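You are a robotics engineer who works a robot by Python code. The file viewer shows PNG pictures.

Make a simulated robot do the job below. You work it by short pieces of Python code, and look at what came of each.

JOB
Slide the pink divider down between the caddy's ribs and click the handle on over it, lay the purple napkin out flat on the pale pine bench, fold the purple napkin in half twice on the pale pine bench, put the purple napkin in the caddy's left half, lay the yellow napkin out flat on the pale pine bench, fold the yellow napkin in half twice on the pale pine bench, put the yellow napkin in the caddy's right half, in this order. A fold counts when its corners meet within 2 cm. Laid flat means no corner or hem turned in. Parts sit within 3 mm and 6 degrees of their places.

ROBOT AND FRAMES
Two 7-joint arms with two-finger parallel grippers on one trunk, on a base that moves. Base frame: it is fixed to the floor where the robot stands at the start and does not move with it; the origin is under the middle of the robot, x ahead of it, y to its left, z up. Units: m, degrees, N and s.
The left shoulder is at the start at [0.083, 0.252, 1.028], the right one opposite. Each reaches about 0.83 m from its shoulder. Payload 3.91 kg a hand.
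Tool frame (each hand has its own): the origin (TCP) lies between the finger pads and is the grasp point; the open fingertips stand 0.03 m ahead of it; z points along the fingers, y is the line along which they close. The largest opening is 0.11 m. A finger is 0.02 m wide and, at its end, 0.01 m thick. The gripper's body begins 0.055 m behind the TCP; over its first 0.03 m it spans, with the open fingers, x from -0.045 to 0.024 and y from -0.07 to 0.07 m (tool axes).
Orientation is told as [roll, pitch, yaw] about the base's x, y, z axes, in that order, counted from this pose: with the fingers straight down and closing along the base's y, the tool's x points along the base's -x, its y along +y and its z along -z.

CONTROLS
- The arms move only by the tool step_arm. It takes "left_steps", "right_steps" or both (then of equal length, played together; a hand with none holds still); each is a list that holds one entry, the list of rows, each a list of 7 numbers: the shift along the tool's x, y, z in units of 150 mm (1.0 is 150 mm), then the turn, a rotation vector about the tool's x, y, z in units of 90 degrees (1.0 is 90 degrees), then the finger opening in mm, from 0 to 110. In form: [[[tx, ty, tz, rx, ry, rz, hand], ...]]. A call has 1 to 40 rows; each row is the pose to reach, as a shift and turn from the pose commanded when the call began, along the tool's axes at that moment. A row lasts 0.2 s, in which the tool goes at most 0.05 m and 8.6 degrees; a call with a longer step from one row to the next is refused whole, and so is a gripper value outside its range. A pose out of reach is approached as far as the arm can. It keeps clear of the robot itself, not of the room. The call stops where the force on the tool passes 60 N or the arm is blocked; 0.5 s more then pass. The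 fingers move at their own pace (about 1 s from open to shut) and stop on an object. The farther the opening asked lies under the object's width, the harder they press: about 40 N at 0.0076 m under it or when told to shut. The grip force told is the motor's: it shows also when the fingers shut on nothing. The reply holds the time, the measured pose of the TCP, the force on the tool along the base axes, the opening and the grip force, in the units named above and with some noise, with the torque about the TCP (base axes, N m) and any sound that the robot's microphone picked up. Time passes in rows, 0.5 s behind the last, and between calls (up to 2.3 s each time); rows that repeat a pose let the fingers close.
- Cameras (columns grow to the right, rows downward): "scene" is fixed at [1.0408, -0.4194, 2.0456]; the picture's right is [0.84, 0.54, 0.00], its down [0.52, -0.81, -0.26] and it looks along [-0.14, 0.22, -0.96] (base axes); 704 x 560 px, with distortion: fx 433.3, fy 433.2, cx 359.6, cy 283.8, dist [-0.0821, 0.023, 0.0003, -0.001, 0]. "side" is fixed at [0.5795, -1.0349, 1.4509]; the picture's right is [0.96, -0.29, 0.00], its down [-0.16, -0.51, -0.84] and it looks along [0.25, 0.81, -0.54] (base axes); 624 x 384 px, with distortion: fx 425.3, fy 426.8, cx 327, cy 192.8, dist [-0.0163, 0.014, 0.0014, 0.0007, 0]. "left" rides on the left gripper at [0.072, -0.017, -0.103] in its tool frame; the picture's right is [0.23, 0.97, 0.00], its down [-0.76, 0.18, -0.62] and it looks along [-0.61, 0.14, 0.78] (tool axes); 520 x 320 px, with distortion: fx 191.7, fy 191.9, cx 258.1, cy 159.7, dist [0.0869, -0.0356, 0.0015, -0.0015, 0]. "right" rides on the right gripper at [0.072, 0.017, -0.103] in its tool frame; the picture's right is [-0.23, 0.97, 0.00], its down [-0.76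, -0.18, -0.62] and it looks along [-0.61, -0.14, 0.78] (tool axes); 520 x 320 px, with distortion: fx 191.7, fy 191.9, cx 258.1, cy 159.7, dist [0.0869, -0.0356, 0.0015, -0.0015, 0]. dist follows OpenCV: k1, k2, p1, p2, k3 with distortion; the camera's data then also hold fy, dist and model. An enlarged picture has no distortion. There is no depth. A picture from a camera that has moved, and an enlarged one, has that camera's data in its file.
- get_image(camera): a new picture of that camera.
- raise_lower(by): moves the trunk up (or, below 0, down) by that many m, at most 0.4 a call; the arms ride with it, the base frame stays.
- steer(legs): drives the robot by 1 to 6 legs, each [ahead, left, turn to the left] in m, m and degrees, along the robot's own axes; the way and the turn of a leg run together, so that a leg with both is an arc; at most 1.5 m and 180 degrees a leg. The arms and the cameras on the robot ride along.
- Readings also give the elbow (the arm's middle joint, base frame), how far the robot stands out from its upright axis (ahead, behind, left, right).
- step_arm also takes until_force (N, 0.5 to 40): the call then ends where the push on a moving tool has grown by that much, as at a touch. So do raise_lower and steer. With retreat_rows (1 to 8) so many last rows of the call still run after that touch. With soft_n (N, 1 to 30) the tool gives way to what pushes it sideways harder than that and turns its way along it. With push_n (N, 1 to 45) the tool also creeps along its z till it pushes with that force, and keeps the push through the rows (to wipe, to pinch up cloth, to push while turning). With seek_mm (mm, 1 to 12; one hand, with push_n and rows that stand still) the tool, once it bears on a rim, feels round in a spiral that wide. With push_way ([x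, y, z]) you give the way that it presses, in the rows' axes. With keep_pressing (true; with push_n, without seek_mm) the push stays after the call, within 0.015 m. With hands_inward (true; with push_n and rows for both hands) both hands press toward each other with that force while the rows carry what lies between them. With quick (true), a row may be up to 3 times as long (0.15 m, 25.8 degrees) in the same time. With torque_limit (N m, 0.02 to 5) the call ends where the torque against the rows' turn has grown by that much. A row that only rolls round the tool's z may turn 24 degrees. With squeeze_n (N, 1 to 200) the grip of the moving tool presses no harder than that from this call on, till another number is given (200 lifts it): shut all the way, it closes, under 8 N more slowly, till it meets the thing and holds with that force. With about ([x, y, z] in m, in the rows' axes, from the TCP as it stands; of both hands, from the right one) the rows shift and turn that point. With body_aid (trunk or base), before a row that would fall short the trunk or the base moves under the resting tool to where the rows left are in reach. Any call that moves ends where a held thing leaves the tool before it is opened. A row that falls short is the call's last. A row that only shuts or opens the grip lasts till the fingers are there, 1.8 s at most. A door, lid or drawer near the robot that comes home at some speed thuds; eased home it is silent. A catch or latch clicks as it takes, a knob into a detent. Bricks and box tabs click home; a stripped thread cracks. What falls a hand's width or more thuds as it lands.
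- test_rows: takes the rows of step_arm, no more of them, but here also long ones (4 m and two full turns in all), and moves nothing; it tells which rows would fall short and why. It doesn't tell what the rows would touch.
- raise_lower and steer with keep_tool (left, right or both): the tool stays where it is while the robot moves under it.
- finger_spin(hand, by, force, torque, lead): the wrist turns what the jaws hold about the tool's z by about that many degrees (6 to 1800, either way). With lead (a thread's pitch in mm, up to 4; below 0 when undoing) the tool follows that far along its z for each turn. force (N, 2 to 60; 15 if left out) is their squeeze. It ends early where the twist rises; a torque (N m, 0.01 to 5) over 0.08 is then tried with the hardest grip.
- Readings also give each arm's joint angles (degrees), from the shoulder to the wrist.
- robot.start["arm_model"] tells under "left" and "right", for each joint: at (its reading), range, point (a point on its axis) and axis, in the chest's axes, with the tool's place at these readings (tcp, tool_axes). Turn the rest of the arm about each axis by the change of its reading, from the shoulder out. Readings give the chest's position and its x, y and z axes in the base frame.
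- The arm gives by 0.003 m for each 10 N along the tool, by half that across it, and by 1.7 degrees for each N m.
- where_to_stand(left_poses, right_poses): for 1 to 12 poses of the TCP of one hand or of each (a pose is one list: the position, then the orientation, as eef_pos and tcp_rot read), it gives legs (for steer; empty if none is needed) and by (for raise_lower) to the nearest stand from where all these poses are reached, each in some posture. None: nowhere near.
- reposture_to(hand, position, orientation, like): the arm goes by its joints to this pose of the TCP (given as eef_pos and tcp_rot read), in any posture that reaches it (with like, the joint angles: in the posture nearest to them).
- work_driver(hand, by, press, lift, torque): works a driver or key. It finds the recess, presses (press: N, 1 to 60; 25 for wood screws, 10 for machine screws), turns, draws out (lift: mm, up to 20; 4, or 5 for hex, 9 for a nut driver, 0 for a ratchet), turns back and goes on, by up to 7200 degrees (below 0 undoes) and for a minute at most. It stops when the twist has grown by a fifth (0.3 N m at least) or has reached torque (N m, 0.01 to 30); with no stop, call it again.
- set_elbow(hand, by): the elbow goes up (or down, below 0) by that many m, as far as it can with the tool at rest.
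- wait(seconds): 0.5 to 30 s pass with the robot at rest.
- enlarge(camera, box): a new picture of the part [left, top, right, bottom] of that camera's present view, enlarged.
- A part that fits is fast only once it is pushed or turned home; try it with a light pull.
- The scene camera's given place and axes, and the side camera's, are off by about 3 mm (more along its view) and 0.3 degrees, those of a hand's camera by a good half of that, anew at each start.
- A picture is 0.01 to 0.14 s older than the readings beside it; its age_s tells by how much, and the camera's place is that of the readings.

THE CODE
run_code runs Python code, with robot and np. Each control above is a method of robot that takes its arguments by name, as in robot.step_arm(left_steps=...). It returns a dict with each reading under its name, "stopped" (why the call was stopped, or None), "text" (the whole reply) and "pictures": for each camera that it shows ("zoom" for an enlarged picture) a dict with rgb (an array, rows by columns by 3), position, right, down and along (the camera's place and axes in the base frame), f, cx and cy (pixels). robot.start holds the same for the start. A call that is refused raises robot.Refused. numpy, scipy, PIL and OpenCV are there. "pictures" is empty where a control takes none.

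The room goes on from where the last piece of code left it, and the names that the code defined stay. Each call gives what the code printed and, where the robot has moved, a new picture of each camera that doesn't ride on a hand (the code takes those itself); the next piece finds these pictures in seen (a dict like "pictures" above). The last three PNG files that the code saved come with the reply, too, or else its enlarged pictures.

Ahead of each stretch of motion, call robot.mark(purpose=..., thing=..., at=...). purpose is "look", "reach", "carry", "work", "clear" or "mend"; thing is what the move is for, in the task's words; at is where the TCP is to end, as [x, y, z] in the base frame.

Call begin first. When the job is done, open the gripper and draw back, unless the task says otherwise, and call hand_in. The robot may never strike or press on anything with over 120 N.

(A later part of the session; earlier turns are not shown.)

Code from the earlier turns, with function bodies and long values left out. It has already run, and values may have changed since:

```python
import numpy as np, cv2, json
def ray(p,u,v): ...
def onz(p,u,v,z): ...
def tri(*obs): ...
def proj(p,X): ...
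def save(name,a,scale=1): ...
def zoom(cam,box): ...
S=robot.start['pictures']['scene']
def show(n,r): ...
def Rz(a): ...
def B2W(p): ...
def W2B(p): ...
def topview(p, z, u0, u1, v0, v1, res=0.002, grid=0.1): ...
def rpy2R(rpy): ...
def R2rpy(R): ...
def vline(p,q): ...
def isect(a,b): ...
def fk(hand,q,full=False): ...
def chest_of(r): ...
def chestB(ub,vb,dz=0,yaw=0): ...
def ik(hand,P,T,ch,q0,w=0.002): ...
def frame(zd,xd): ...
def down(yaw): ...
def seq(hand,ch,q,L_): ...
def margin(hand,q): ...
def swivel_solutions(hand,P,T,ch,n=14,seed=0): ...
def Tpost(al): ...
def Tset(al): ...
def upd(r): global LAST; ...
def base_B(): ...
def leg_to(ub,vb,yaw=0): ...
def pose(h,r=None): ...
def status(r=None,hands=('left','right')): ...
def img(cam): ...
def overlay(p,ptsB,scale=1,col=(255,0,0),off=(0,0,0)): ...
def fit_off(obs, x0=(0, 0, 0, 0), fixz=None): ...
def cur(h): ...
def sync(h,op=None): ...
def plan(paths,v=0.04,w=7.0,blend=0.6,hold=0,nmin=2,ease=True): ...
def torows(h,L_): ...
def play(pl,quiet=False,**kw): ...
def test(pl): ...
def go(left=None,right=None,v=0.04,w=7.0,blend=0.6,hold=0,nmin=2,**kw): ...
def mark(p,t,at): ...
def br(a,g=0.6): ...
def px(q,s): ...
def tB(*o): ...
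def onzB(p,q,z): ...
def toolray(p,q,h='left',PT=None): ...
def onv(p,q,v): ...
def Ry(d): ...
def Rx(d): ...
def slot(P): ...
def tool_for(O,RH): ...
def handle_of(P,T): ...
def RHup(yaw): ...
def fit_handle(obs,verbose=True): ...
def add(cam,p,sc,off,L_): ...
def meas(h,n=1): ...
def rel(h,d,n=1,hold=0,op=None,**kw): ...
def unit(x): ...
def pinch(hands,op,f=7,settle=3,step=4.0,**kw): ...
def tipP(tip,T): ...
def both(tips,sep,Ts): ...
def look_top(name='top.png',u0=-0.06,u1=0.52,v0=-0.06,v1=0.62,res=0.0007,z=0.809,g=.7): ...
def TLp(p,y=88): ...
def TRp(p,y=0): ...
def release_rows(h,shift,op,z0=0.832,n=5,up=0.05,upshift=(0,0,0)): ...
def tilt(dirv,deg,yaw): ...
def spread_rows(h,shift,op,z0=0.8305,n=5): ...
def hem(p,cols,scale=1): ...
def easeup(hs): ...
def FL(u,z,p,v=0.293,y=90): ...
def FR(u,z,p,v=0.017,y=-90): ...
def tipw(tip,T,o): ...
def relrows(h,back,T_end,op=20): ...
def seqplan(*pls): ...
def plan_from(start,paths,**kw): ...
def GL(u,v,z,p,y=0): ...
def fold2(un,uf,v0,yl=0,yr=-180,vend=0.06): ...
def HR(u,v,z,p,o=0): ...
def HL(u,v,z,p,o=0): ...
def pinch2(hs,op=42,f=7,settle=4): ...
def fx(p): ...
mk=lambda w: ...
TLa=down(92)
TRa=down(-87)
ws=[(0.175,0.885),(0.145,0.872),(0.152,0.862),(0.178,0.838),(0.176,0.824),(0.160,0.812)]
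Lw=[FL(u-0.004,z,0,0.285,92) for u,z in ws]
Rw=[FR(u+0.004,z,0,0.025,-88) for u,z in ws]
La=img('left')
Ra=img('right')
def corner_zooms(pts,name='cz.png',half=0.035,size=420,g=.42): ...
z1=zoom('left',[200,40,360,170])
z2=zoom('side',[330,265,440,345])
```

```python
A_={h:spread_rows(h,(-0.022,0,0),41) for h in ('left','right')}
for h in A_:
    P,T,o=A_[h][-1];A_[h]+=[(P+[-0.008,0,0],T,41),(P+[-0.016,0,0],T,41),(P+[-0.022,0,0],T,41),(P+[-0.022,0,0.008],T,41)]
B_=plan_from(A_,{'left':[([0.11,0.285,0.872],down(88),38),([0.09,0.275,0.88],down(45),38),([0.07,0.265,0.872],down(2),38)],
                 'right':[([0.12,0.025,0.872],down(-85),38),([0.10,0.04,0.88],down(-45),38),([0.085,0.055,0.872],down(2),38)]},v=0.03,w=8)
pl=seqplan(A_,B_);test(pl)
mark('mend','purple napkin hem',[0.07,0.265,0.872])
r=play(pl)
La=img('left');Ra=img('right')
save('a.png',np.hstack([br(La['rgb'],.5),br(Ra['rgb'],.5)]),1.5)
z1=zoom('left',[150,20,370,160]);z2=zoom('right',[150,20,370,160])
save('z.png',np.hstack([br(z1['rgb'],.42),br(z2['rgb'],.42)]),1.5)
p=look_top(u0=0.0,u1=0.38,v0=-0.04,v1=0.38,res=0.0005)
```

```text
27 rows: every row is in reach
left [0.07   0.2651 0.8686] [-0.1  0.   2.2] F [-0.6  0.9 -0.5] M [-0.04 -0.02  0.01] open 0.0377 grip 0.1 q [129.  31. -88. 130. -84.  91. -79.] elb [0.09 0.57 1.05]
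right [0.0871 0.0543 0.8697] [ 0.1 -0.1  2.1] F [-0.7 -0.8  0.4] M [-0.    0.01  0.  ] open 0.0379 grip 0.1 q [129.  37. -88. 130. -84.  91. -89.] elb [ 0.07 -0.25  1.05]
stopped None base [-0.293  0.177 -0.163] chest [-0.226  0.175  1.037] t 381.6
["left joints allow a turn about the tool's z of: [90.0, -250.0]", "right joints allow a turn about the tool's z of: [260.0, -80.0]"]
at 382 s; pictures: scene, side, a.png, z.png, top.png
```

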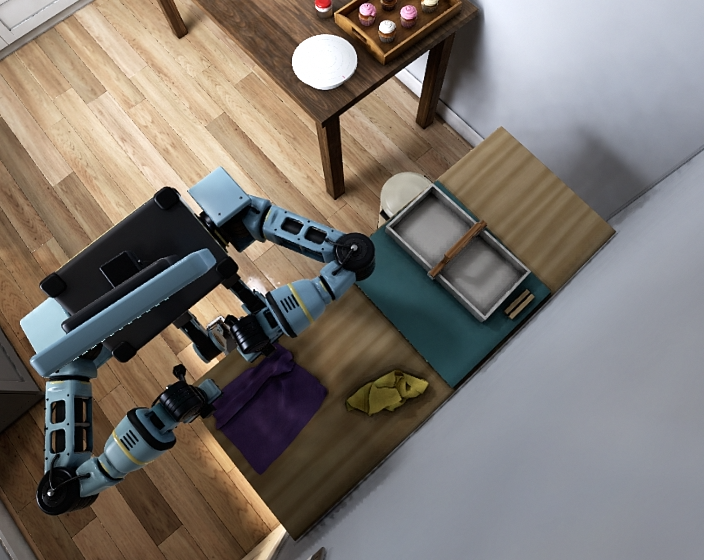

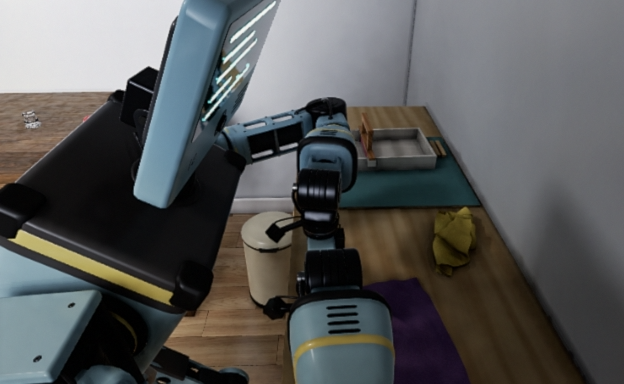

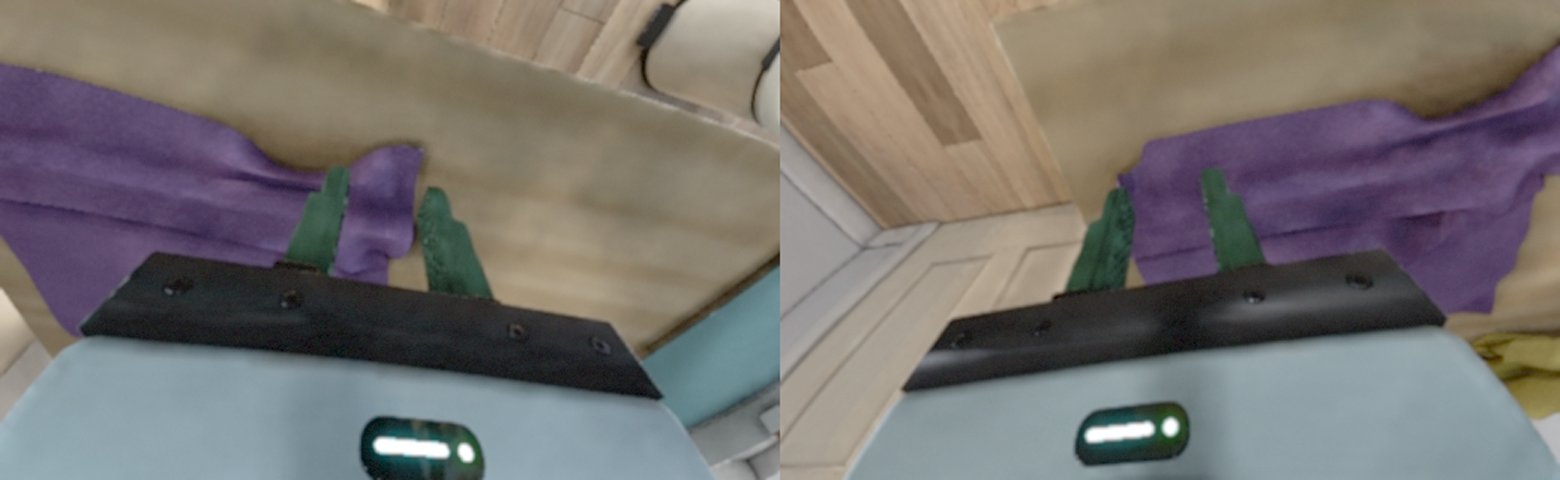

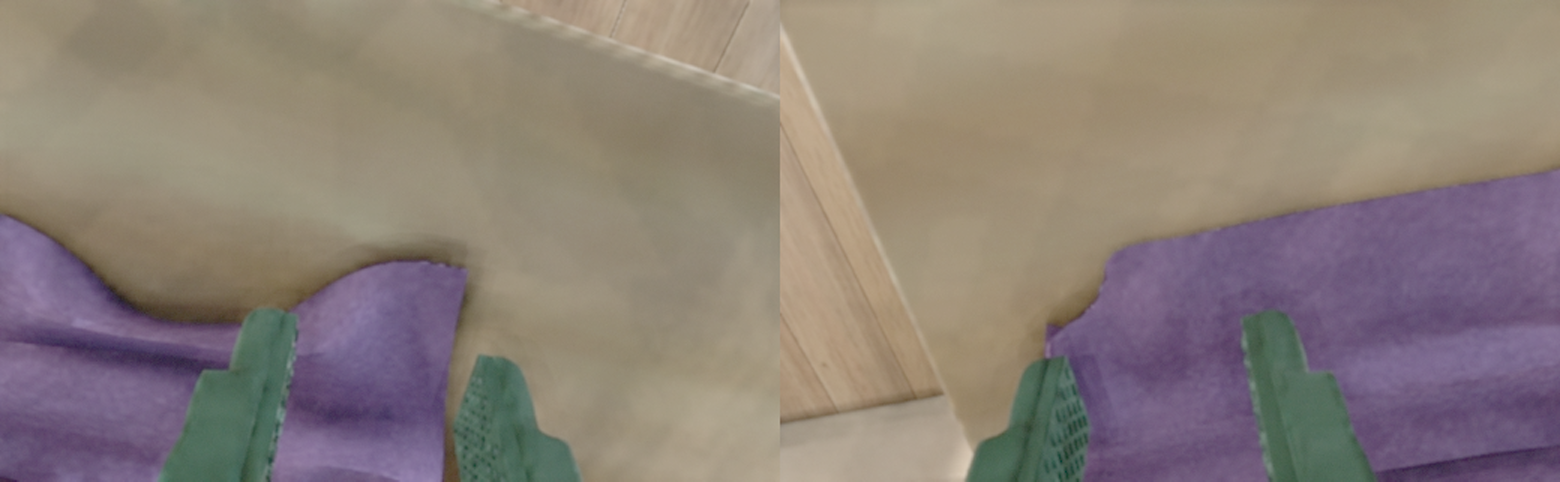

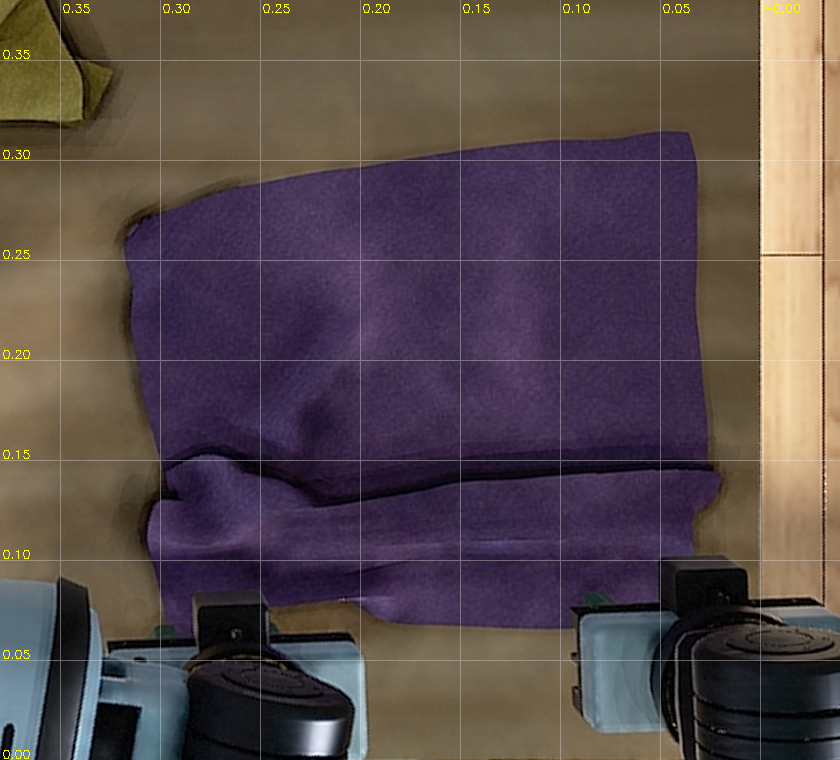

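```python
z2=zoom('right',[205,80,275,140]);save('z2.png',br(z2['rgb'],.4),2.4)
z1=zoom('left',[140,70,300,180]);save('z1.png',br(z1['rgb'],.4),2.4)
print([np.round(onzB(Ra,px(q,1.5),0.804),4).tolist() for q in [(340,174),(366,141),(360,163),(470,120),(600,101),(640,118),(355,230)]])
print([np.round(onzB(La,px(q,1.5),0.804),4).tolist() for q in [(422,148),(390,145),(345,165),(290,168),(235,128),(414,235)]])
```

```text
[[0.0868, 0.0236, 0.804], [0.0699, 0.0444, 0.804], [0.0822, 0.0377, 0.804], [0.07, 0.1034, 0.804], [0.0744, 0.169, 0.804], [0.0878, 0.1918, 0.804], [0.1308, 0.0213, 0.804]]
[[0.0527, 0.2807, 0.804], [0.0559, 0.2621, 0.804], [0.0751, 0.2389, 0.804], [0.0863, 0.207, 0.804], [0.0706, 0.177, 0.804], [0.115, 0.2969, 0.804]]
at 382 s; pictures: z2.png, z1.png
```

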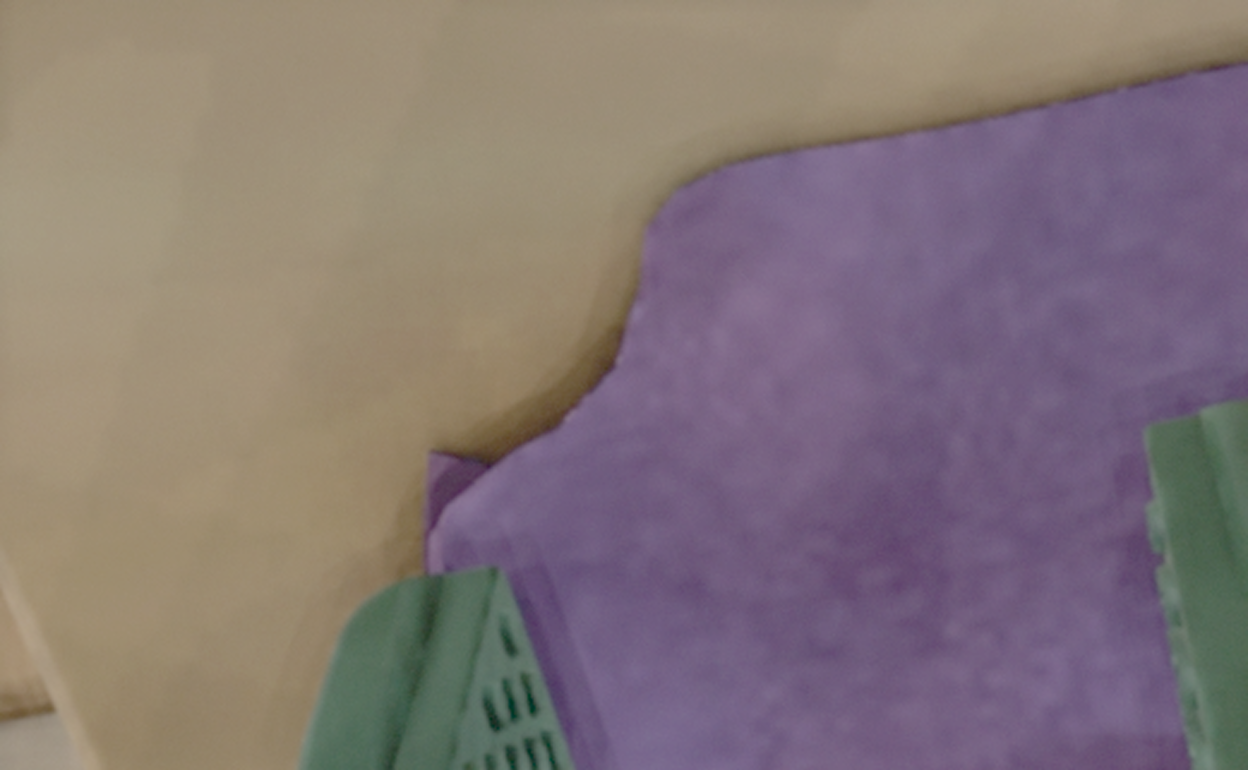

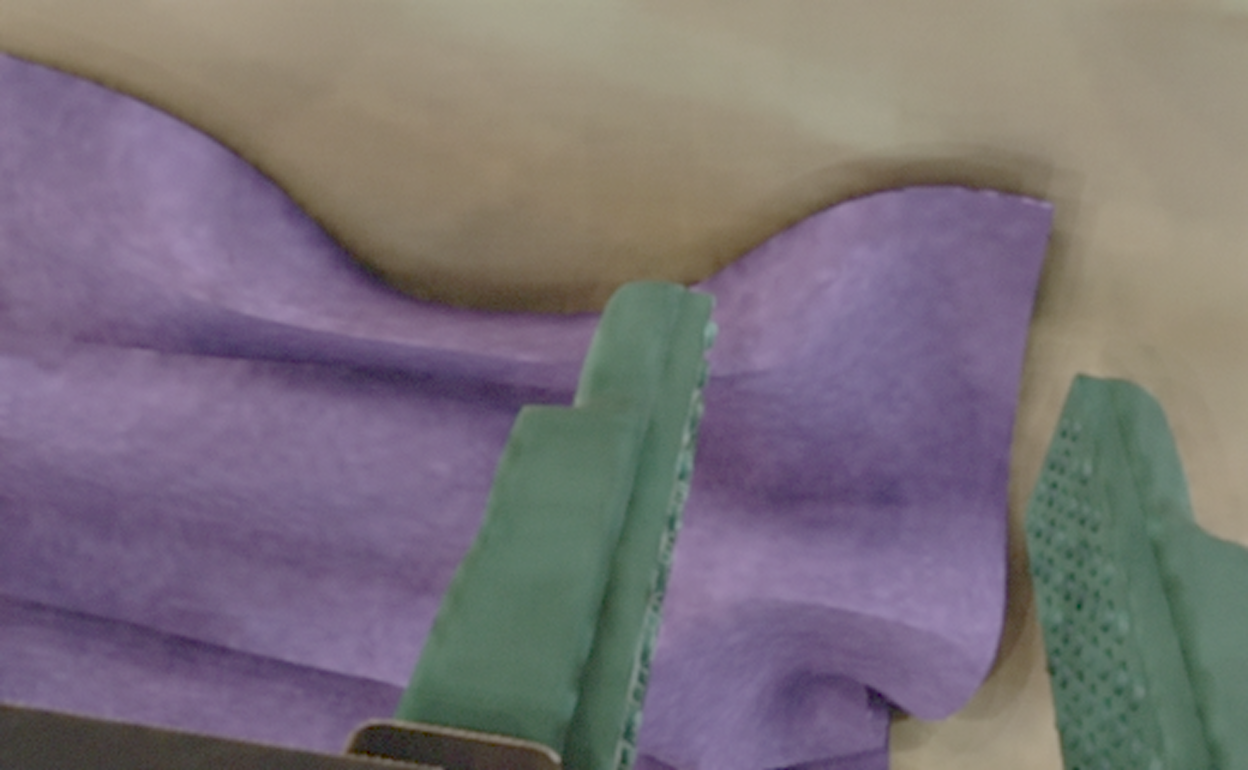

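```python
tipA=onzB(z2,px((431,453),2.4),0.803);foldA=onzB(z2,px((462,487),2.4),0.806);print(tipA,foldA)
def stretch_rows(P0,T,d,op0,op1,mov,z=0.8305,n=6,hover=0.842):
    """P0: xy of TCP; d: unit closing axis (xy) toward the finger that moves; mov: share of the opening given to that finger (1: other stays, .5: both)"""
    d=np.r_[d,0.];P=np.r_[P0[:2],z];rows=[(np.r_[P0[:2],hover],T,op0),(np.r_[P0[:2],0.835],T,op0),(P,T,op0),(P,T,op0)]
    for i in range(1,n+1):
        o=op0+(op1-op0)*i/n;rows.append((P+d*(o-op0)/1000*(mov-0.5),T,o))
    E=rows[-1][0];rows+=[(E,T,op1),(E+[0,0,0.008],T,op1),(E+[0,0,0.022],T,op1)]
    return rows
dA=np.array([-0.8,-0.6]);TA=down(-53)
# outer finger's inner face 3 mm inside the top fold
PA=foldA[:2]-dA*0.003-dA*0.016
dB=np.array([-np.sin(np.radians(8)),np.cos(np.radians(8))]);TB=down(8);PB=np.array([0.0715,0.2185])
a=plan({'left':[(np.r_[PB,0.868],TB,84),(np.r_[PB,0.848],TB,84)],'right':[(np.r_[PA,0.866],TA,32),(np.r_[PA,0.848],TA,32)]},v=0.02,w=8)
b={'left':stretch_rows(PB,TB,dB,84,104,0.8),'right':stretch_rows(PA,TA,dA,32,60,1.0)}
print(PA);test(seqplan(a,b))
```

```text
[0.0866 0.0221 0.803 ] [0.0883 0.0244 0.806 ]
[0.1035 0.0358]
23 rows: every row is in reach
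at 382 s; pictures: scene, side
```

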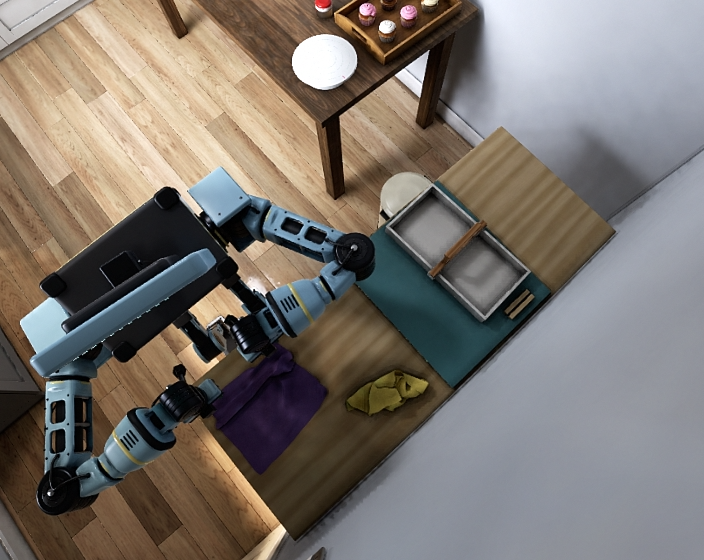

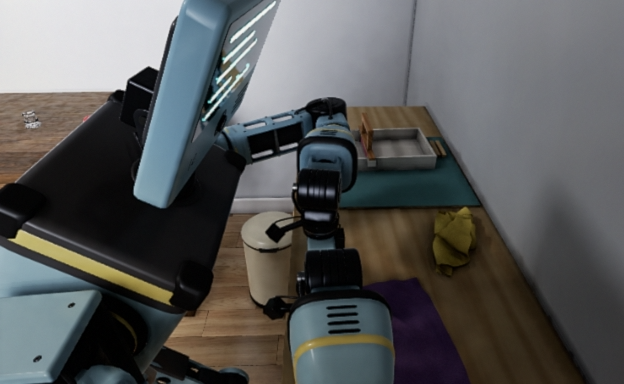

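```python
mark('mend','purple napkin hem',np.r_[PA,0.831])
pl=seqplan(a,b);n=len(pl['left'])
r=play({h:pl[h][:n-2] for h in pl})
r=play({h:pl[h][n-2:] for h in pl},quiet=True)
La=img('left');Ra=img('right')
z1=zoom('left',[110,30,410,190]);z2=zoom('right',[150,30,370,170])
save('z.png',np.hstack([br(z1['rgb'],.42),br(z2['rgb'],.42)]),1.5)
p=look_top(u0=0.0,u1=0.38,v0=-0.04,v1=0.38,res=0.0005)
```

```text
left [0.0698 0.2226 0.8312] [-0.1 -0.4  8. ] F [ 0.6 -5.9 10.5] M [ 0.21  0.01 -0.09] open 0.103 grip 0.1 q [126.  23. -92. 126. -90.  88. -69.] elb [0.11 0.53 1.03]
right [0.0946 0.0279 0.8314] [  0.3  -0.1 -53.4] F [ 3.9  6.4 12.1] M [-0.    0.2  -0.11] open 0.0594 grip 0.1 q [127.  42. -94. 131. -90.  87. -38.] elb [ 0.06 -0.28  1.04]
stopped None base [-0.293  0.177 -0.163] chest [-0.226  0.175  1.037] t 385.9
["left joints allow a turn about the tool's z of: [100.0, -240.0]", "right joints allow a turn about the tool's z of: [210.0, -130.0]"]
at 387 s; pictures: scene, side, z.png, top.png
```

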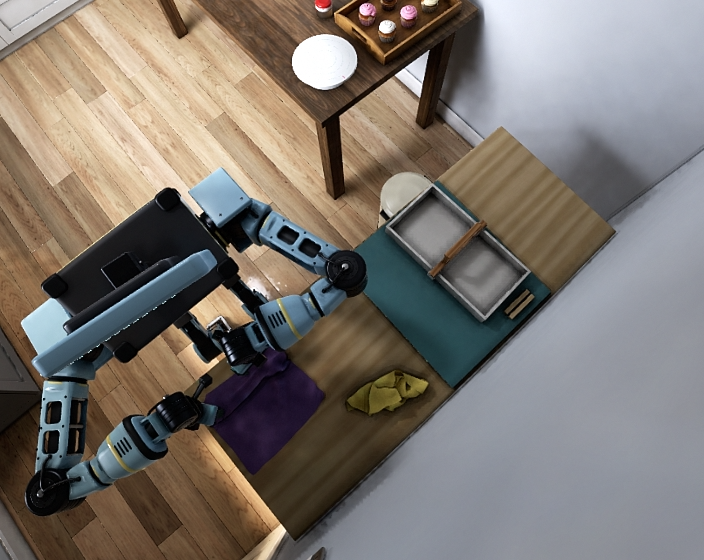

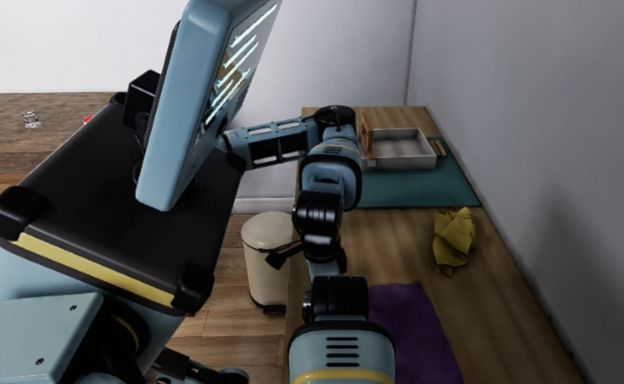

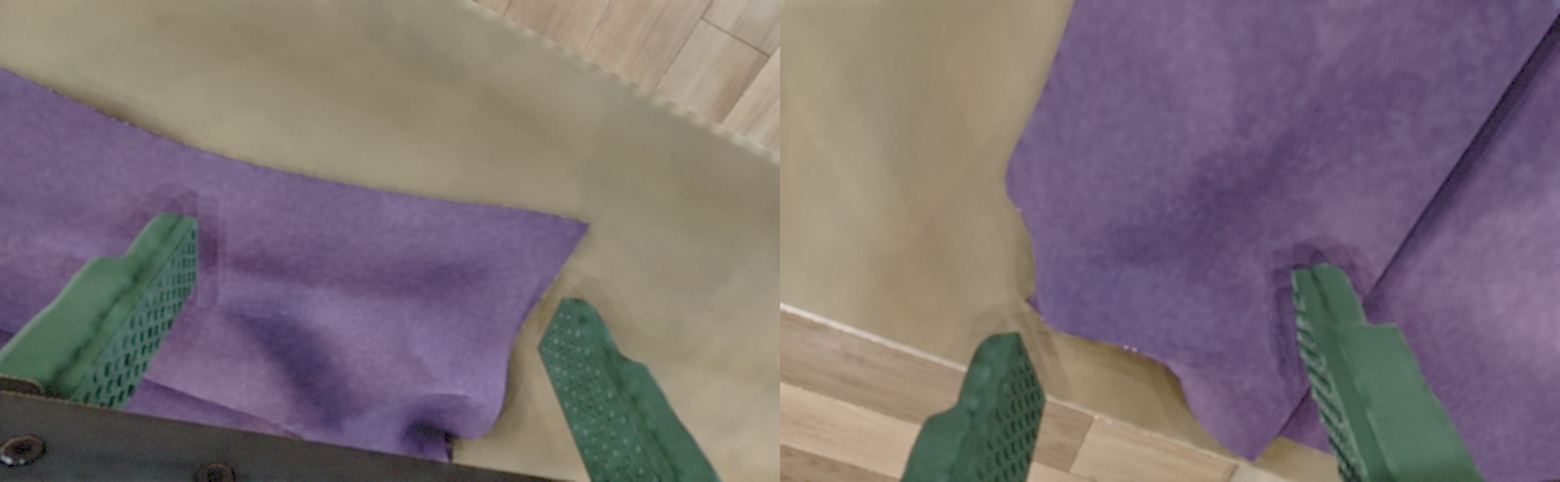

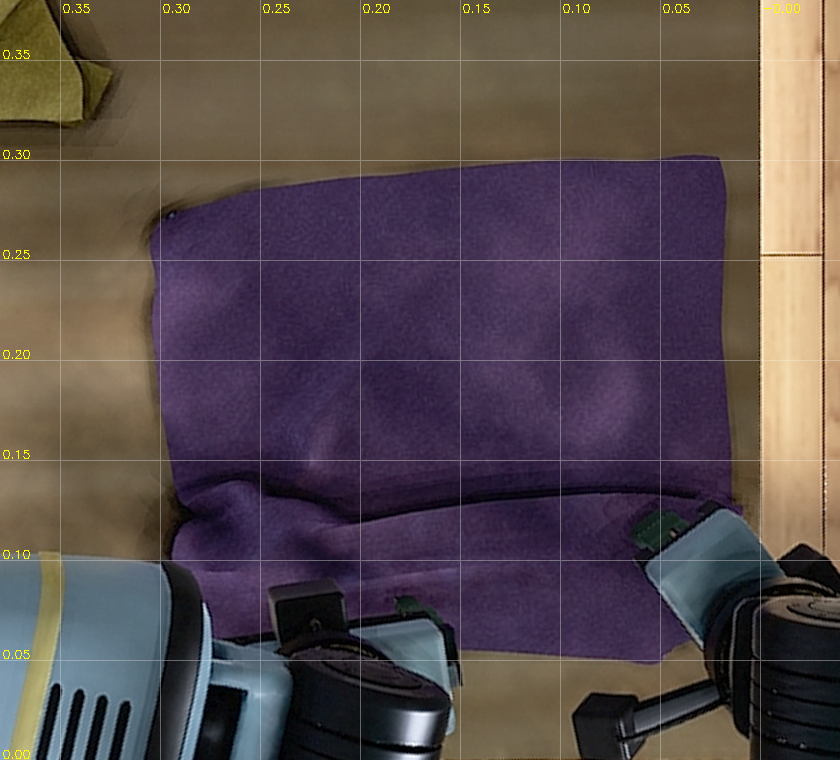

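```python
z2=zoom('side',[395,268,440,303]);z3=zoom('scene',[305,380,337,406])
save('s.png',np.hstack([cv2.resize(br(z2['rgb'],.4),(800,560)),br(z3['rgb'],.4)[:560]]))
z4=zoom('right',[195,80,265,150]);save('z2.png',br(z4['rgb'],.4),2.2)
```

```text
at 387 s; pictures: s.png, z2.png
```

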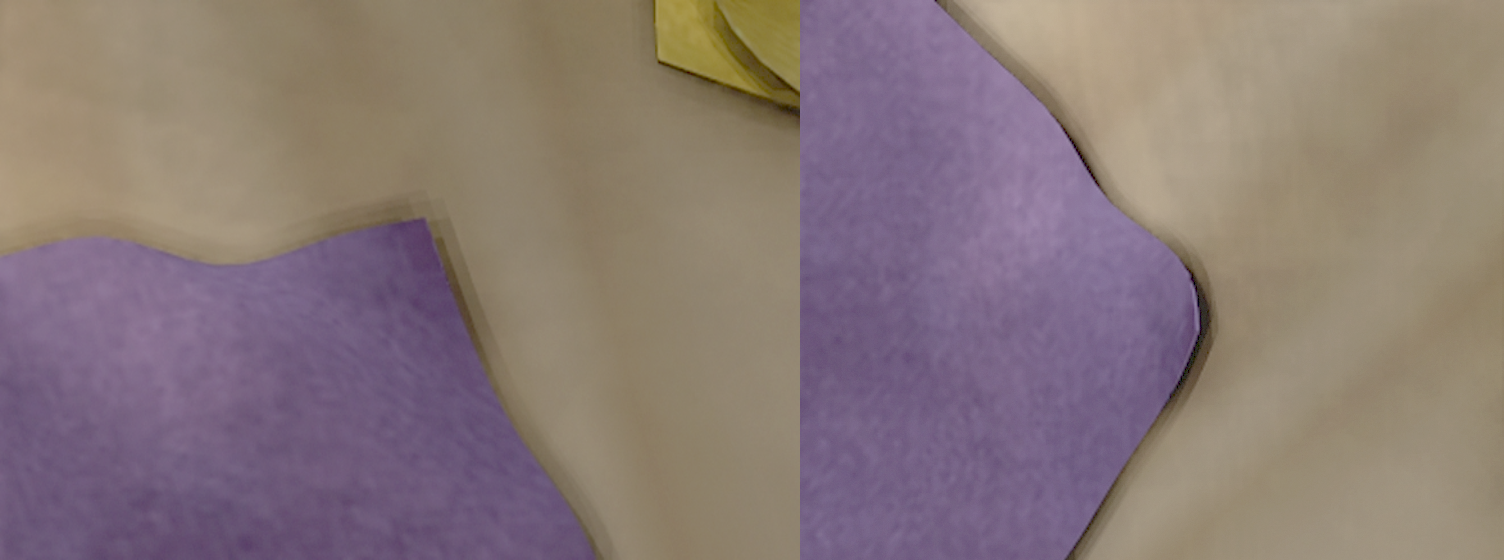

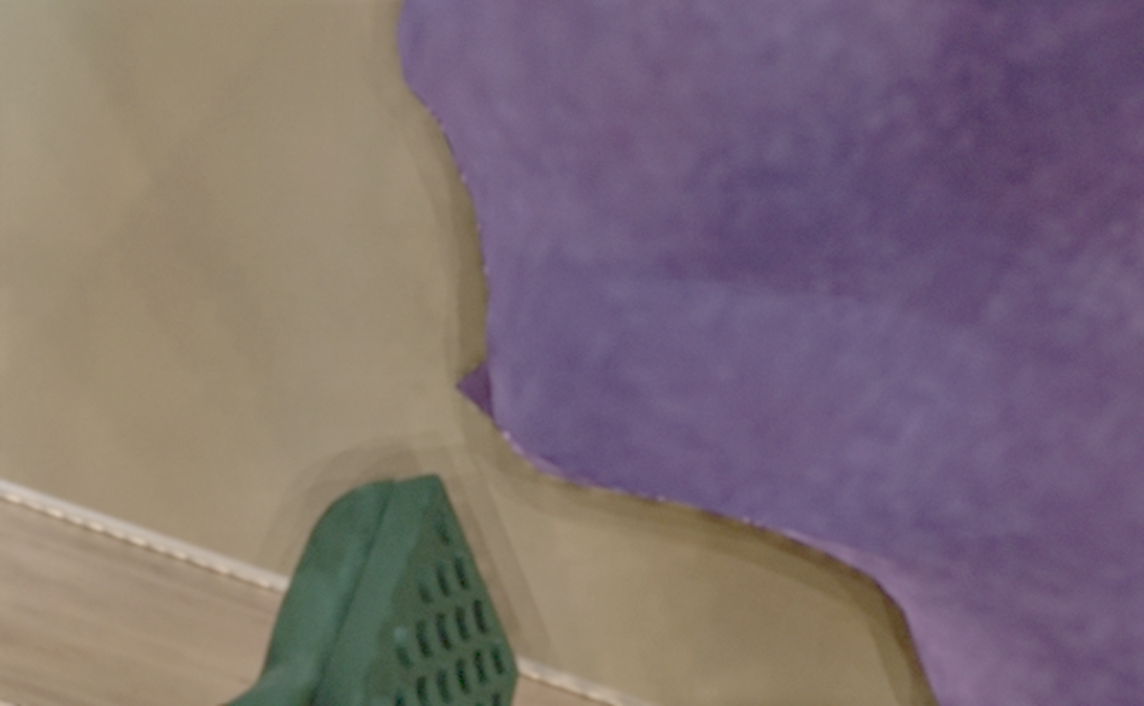

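```python
tipA=onzB(z4,px((457,386),2.2),0.803);foldA=onzB(z4,px((490,392),2.2),0.806);print(tipA,foldA)
Ct=tB((fx(z2),426*z2['rgb'].shape[1]/800,218*z2['rgb'].shape[0]/560),(fx(z3),1198-800,332));print(Ct)
dA=np.array([-0.72,-0.69,0]);dA/=np.linalg.norm(dA)
yawA=np.degrees(np.arctan2(dA[0],-dA[1]));print(yawA)
TA=tilt(-dA,8,yawA)
cont=np.r_[tipA[:2],0.801]-dA*0.004
PA=cont-0.03*TA[:,2]+(0.030+0.005)*TA[:,1]*(1 if TA[:,1]@dA<0 else -1)
print(np.round(PA,4),np.round(TA[:,1],2))
TCc=down(142);dC=np.array([0.62,0.78,0])
Cn=np.array([0.283,0.291,0])
Lw=[(np.array([0.10,0.24,0.875]),down(30),40),(np.array([0.22,0.24,0.875]),down(115),0),(Cn-dC*0.04+[0,0,0.85],TCc,0),(Cn-dC*0.032+[0,0,0.841],TCc,0),(Cn-dC*0.012+[0,0,0.837],TCc,0)]
Rw=[(PA+[0,0,0.025],TA,60)]*4+[(PA+[0,0,0.012],TA,60)]
pl=plan({'left':Lw,'right':Rw},v=[0.03,0.035,0.02,0.01,0.007],w=8,blend=0.4);test(pl)
```

```text
[0.0648 0.0117 0.803 ] [0.0674 0.014  0.806 ]
(array([0.2783, 0.2874, 0.806 ]), [3.7, 3.7])
-46.2188752351313
[0.0897 0.0356 0.8356] [0.71 0.69 0.14]
23 rows: every row is in reach
at 387 s; pictures: scene, side
```

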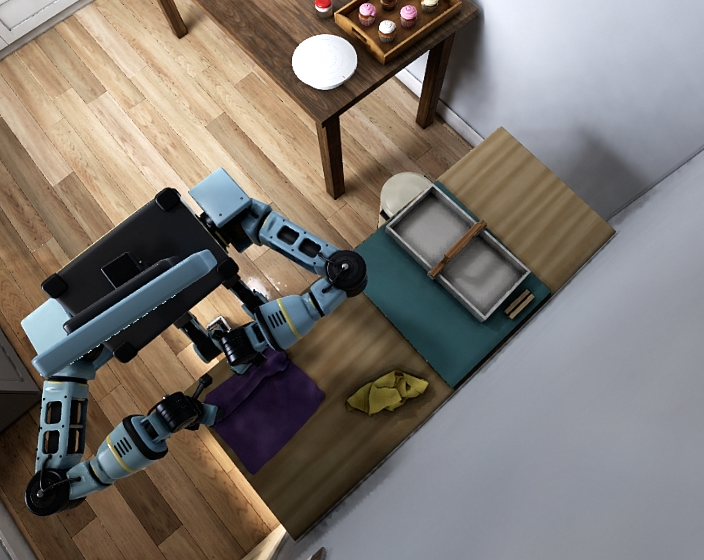

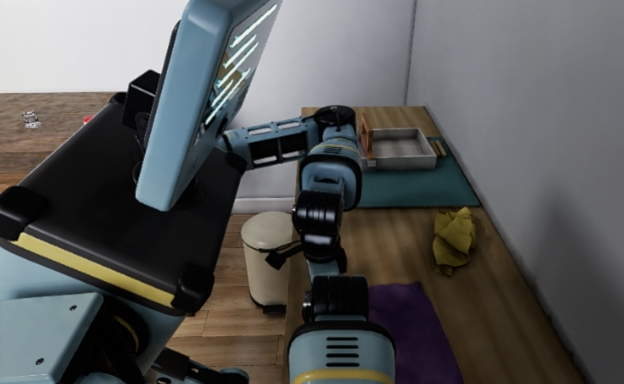

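```python
TCc=down(90);Cc=np.array([0.277,0.283,0])
Lw=[(np.array([0.10,0.235,0.875]),down(25),40),(np.array([0.21,0.24,0.875]),down(80),0),(Cc-dC*0.03+[0,0,0.85],TCc,0),(Cc-dC*0.022+[0,0,0.842],TCc,0),(Cc+[0,0,0.838],TCc,0)]
Rw=[(PA+[0,0,0.022],TA,60)]*4+[(PA+[0,0,0.011],TA,60)]
pl=plan({'left':Lw,'right':Rw},v=[0.03,0.035,0.02,0.01,0.007],w=8,blend=0.4)
mark('mend','purple napkin corners',Cc+[0,0,0.831])
r=play(pl)
z4=zoom('right',[180,70,280,160]);save('z2.png',br(z4['rgb'],.4),2.0)
P,T=pose('right');print('contact',np.round(P+0.03*T[:,2]-0.035*T[:,1],4),'want',np.round(cont,4))
q=proj(z4,[B2W(np.r_[(P+0.03*T[:,2]-0.035*T[:,1])[:2],0.803])])[0];print(q*2)
```

```text
left [0.2764 0.2835 0.8325] [ 0.   0.1 90.4] F [-0.2 -0.5 -0.6] M [-0.   -0.03 -0.01] open 0.0001 grip 27.6 q [126.  25. -93.  87. -88.  88. -28.] elb [0.11 0.54 1.03]
right [0.0893 0.034  0.8427] [  8.1   0.  -46.2] F [-0.6 -1.   0.1] M [0.01 0.01 0.  ] open 0.0602 grip 0.0 q [127.  45. -91. 136. -94.  84. -42.] elb [ 0.05 -0.3   1.03]
stopped None base [-0.293  0.177 -0.163] chest [-0.226  0.174  1.035] t 390.9
["left joints allow a turn about the tool's z of: [140.0, -200.0]", "right joints allow a turn about the tool's z of: [210.0, -130.0]"]
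contact [0.0673 0.0129 0.8081] want [0.0677 0.0145 0.801 ]
[422.9391 448.2237]
at 391 s; pictures: scene, side, z2.png
```

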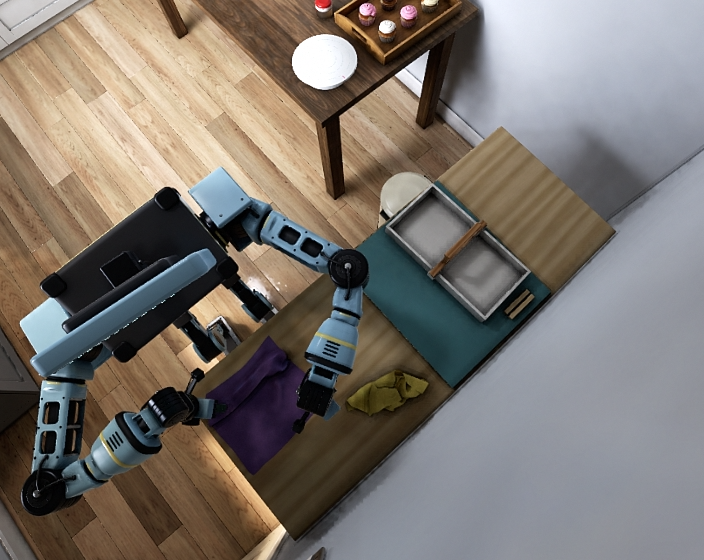

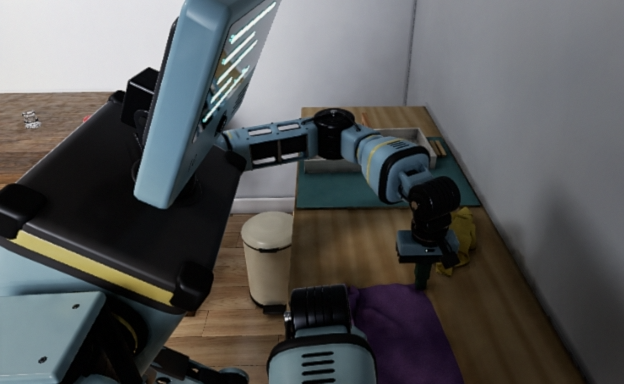

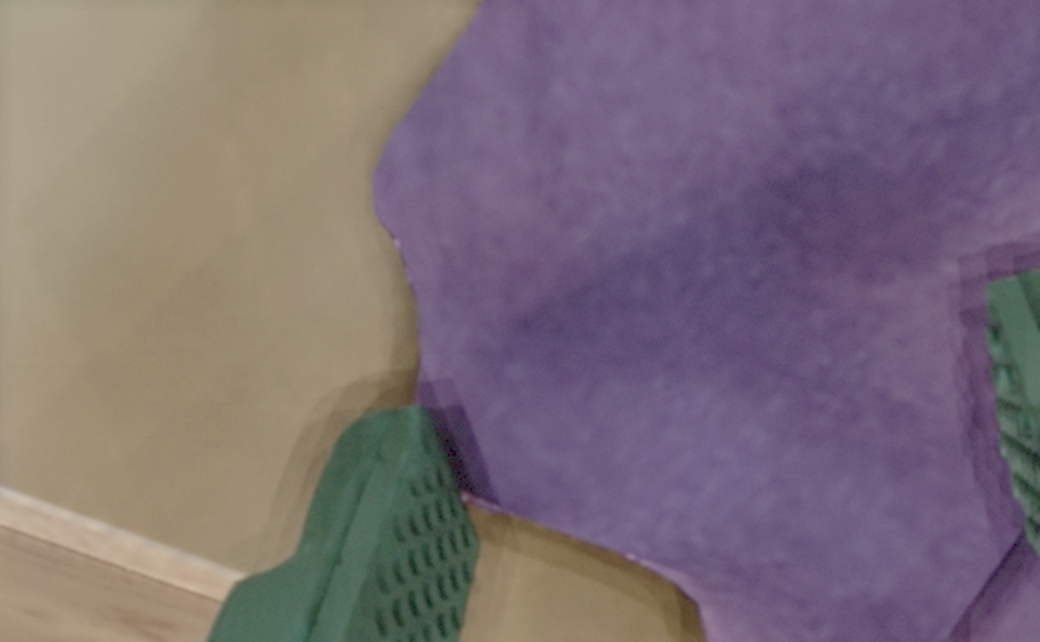

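```python
P,T,_=cur('right');Pn=PA-dA*0.003+[0,0.001,0.006]
play({'right':[(Pn,T,60)]},quiet=True)
r=play({'right':[(Pn,T,60)]*4},push_n=3,keep_pressing=True)
P,T,_=cur('left');P=np.array([P[0],P[1],0.834])
dd=np.array([0.3,0.95,0])
rows=[(P,T,0)]*4+[(P+dd*s,T,0) for s in np.arange(0.005,0.0601,0.005)]
mark('mend','purple napkin corners',P+dd*0.06)
r=play({'left':rows},push_n=14)
status()
z4=zoom('right',[160,40,360,175]);save('z2.png',br(z4['rgb'],.4),2.0)
p=look_top(u0=0.0,u1=0.38,v0=-0.04,v1=0.42,res=0.0005)
```

```text
right [0.0913 0.0368 0.8368] [  8.1   0.  -46.2] F [-0.4 -1.1  5.4] M [-0.14  0.12  0.07] open 0.0602 grip 0.1 q [126.  44. -92. 136. -96.  83. -42.] elb [ 0.05 -0.29  1.03]
stopped None base [-0.293  0.177 -0.163] chest [-0.227  0.174  1.035] t 392.5
["right joints allow a turn about the tool's z of: [210.0, -130.0]"]
left [0.2934 0.3378 0.832 ] [-0.1  0.5 90.2] F [-0.5 -3.8 14.1] M [-0.09  0.09  0.  ] open 0.0001 grip 27.5 q [126.  31. -93.  85. -88.  88. -36.] elb [0.09 0.57 1.03]
stopped None base [-0.293  0.177 -0.163] chest [-0.228  0.175  1.036] t 396.1
["left joints allow a turn about the tool's z of: [130.0, -200.0]"]
left [0.2934 0.3378 0.832 ] [-0.1  0.5 90.2] F [-0.5 -3.8 14.1] M [-0.09  0.09  0.  ] open 0.0001 grip 27.5 q [126.  31. -93.  85. -88.  88. -36.] elb [0.09 0.57 1.03]
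right [0.0909 0.0368 0.8369] [  8.    0.  -46.2] F [ 0.1 -1.1  2.3] M [-0.05  0.08  0.  ] open 0.0602 grip 0.1 q [126.  44. -92. 136. -96.  83. -42.] elb [ 0.05 -0.29  1.03]
stopped None base [-0.293  0.177 -0.163] chest [-0.228  0.175  1.036] t 396.1
at 396 s; pictures: scene, side, z2.png, top.png
```

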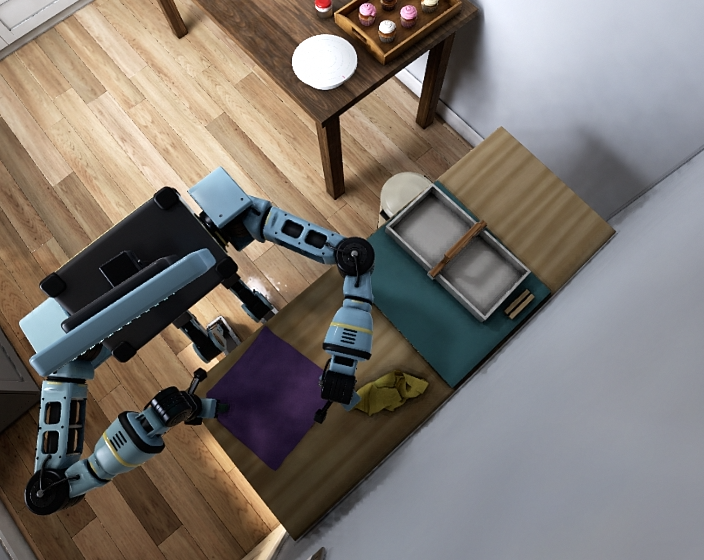

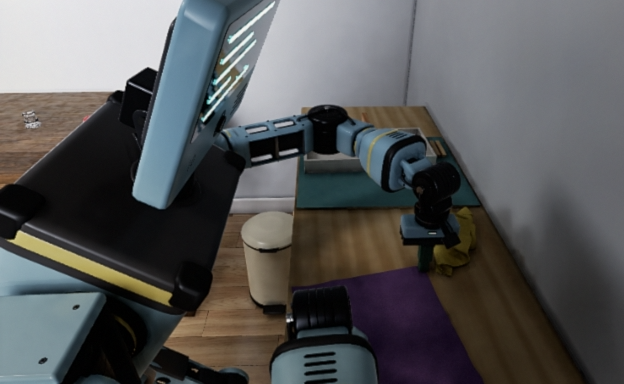

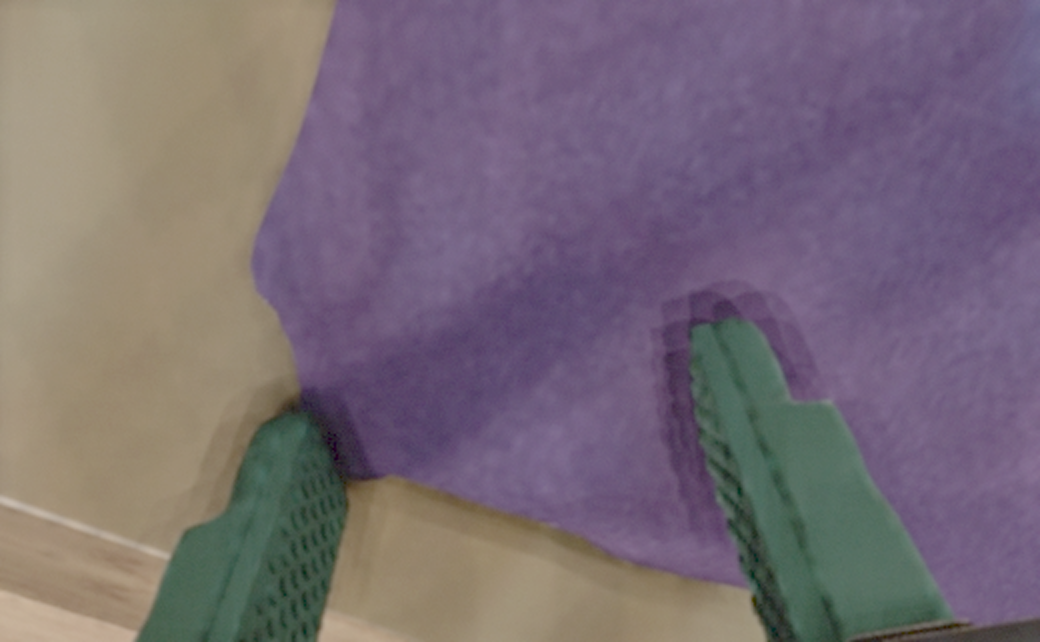

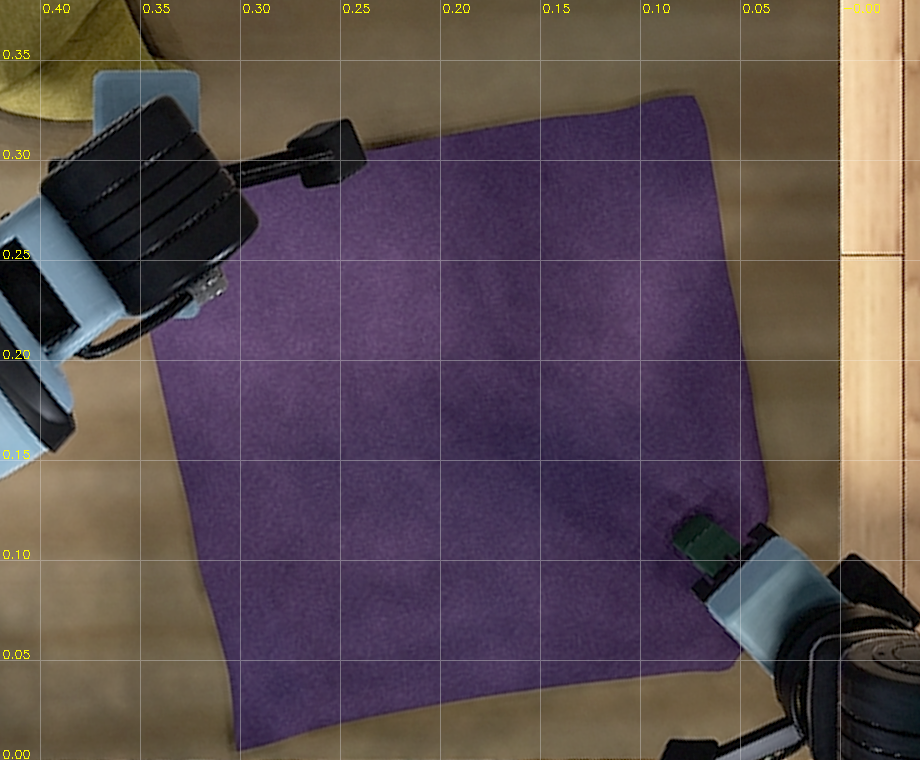

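```python
mark('mend','purple napkin corner',[0.262,0.305,0.862])
r=go(left=[([0.29,0.335,0.848],down(95),20),([0.262,0.305,0.864],down(120),42)],v=0.02,w=8)
La=img('left');save('L.png',br(La['rgb'],.5),2)
p=look_top(u0=0.15,u1=0.42,v0=0.2,v1=0.46,res=0.0004)
```

```text
left [0.2617 0.3093 0.8561] [ -0.2  -0.5 119.9] F [-0.  -0.3 -0.5] M [-0.03 -0.01  0.01] open 0.0418 grip 0.1 q [128.  30. -91.  92. -87.  91.   2.] elb [0.09 0.57 1.04]
stopped None base [-0.293  0.177 -0.163] chest [-0.227  0.174  1.037] t 397.7
["left joints allow a turn about the tool's z of: [170.0, -170.0]"]
at 398 s; pictures: scene, side, L.png, top.png
```

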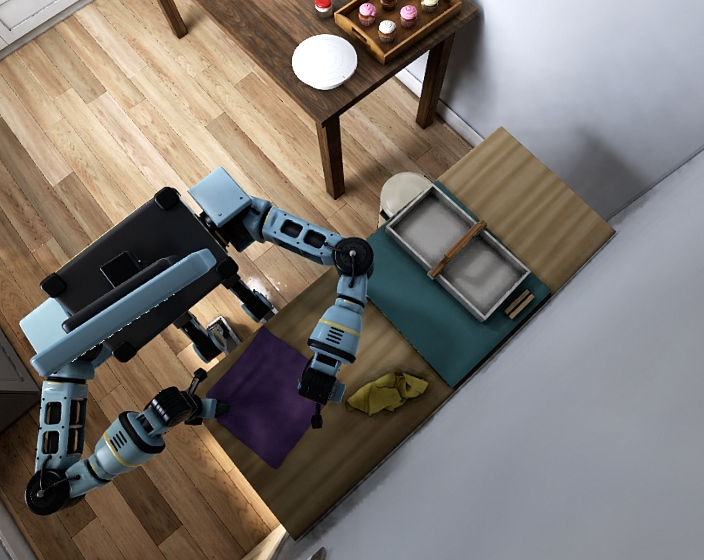

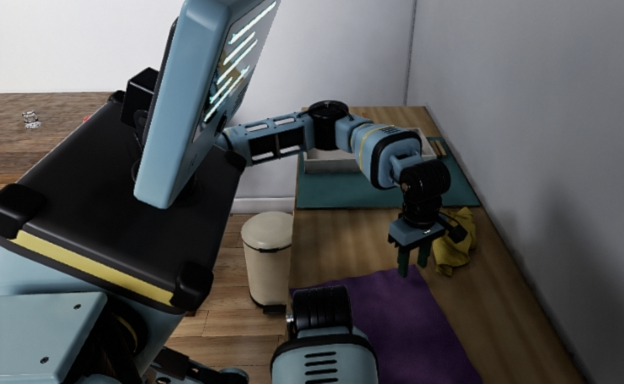

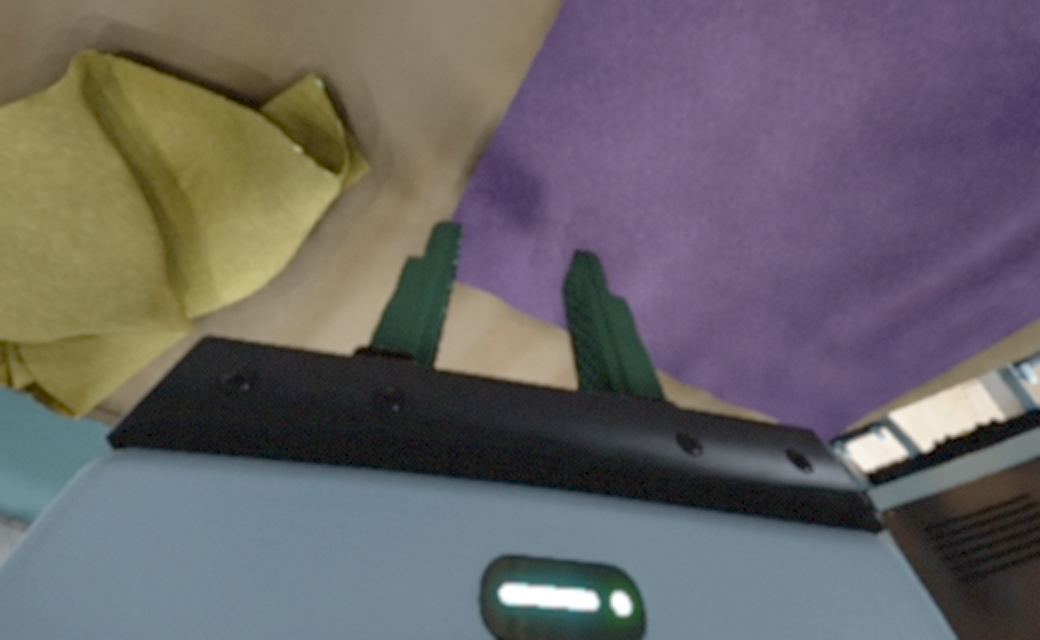

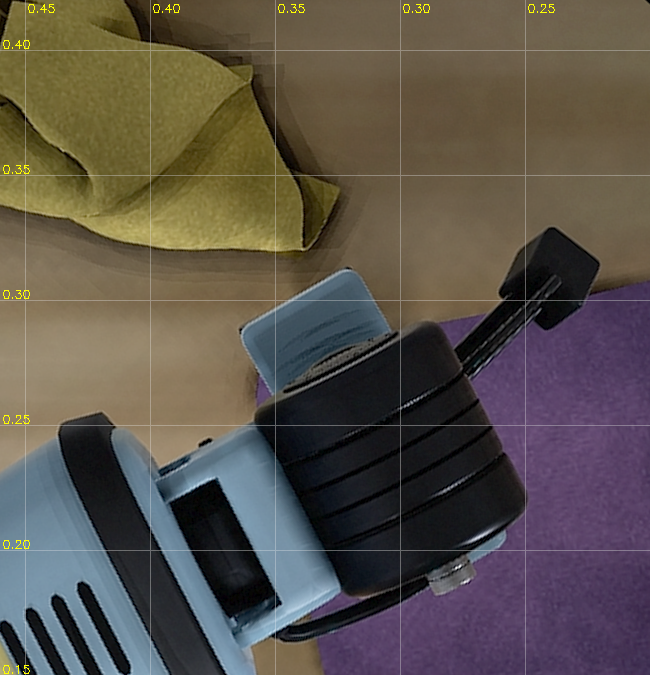

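```python
z5=zoom('right',[180,70,280,160]);save('z2.png',br(z5['rgb'],.4),2.0)
z6=zoom('left',[200,80,300,170]);save('z1.png',br(z6['rgb'],.4),2.0)
print('convex before',np.round(onzB(zoom0,px((373,185),2),0.803),4) if 'zoom0' in dir() else '', np.round(onzB(z4,px((252,265),2),0.803),4),np.round(onzB(z4,px((385,477),2),0.803),4),np.round(onzB(z4,px((640,565),2),0.803),4))
print([np.round(onzB(La,px(q,2),0.803),4).tolist() for q in [(456,215),(460,283),(560,325),(530,60),(440,270)]])
```

```text
convex before  [0.0508 0.0427 0.803 ] [0.0834 0.0191 0.803 ] [0.1352 0.0225 0.803 ]
[[0.2843, 0.322, 0.803], [0.2619, 0.3483, 0.803], [0.2071, 0.3329, 0.803], [0.2989, 0.2621, 0.803], [0.2732, 0.349, 0.803]]
at 398 s; pictures: z2.png, z1.png
```

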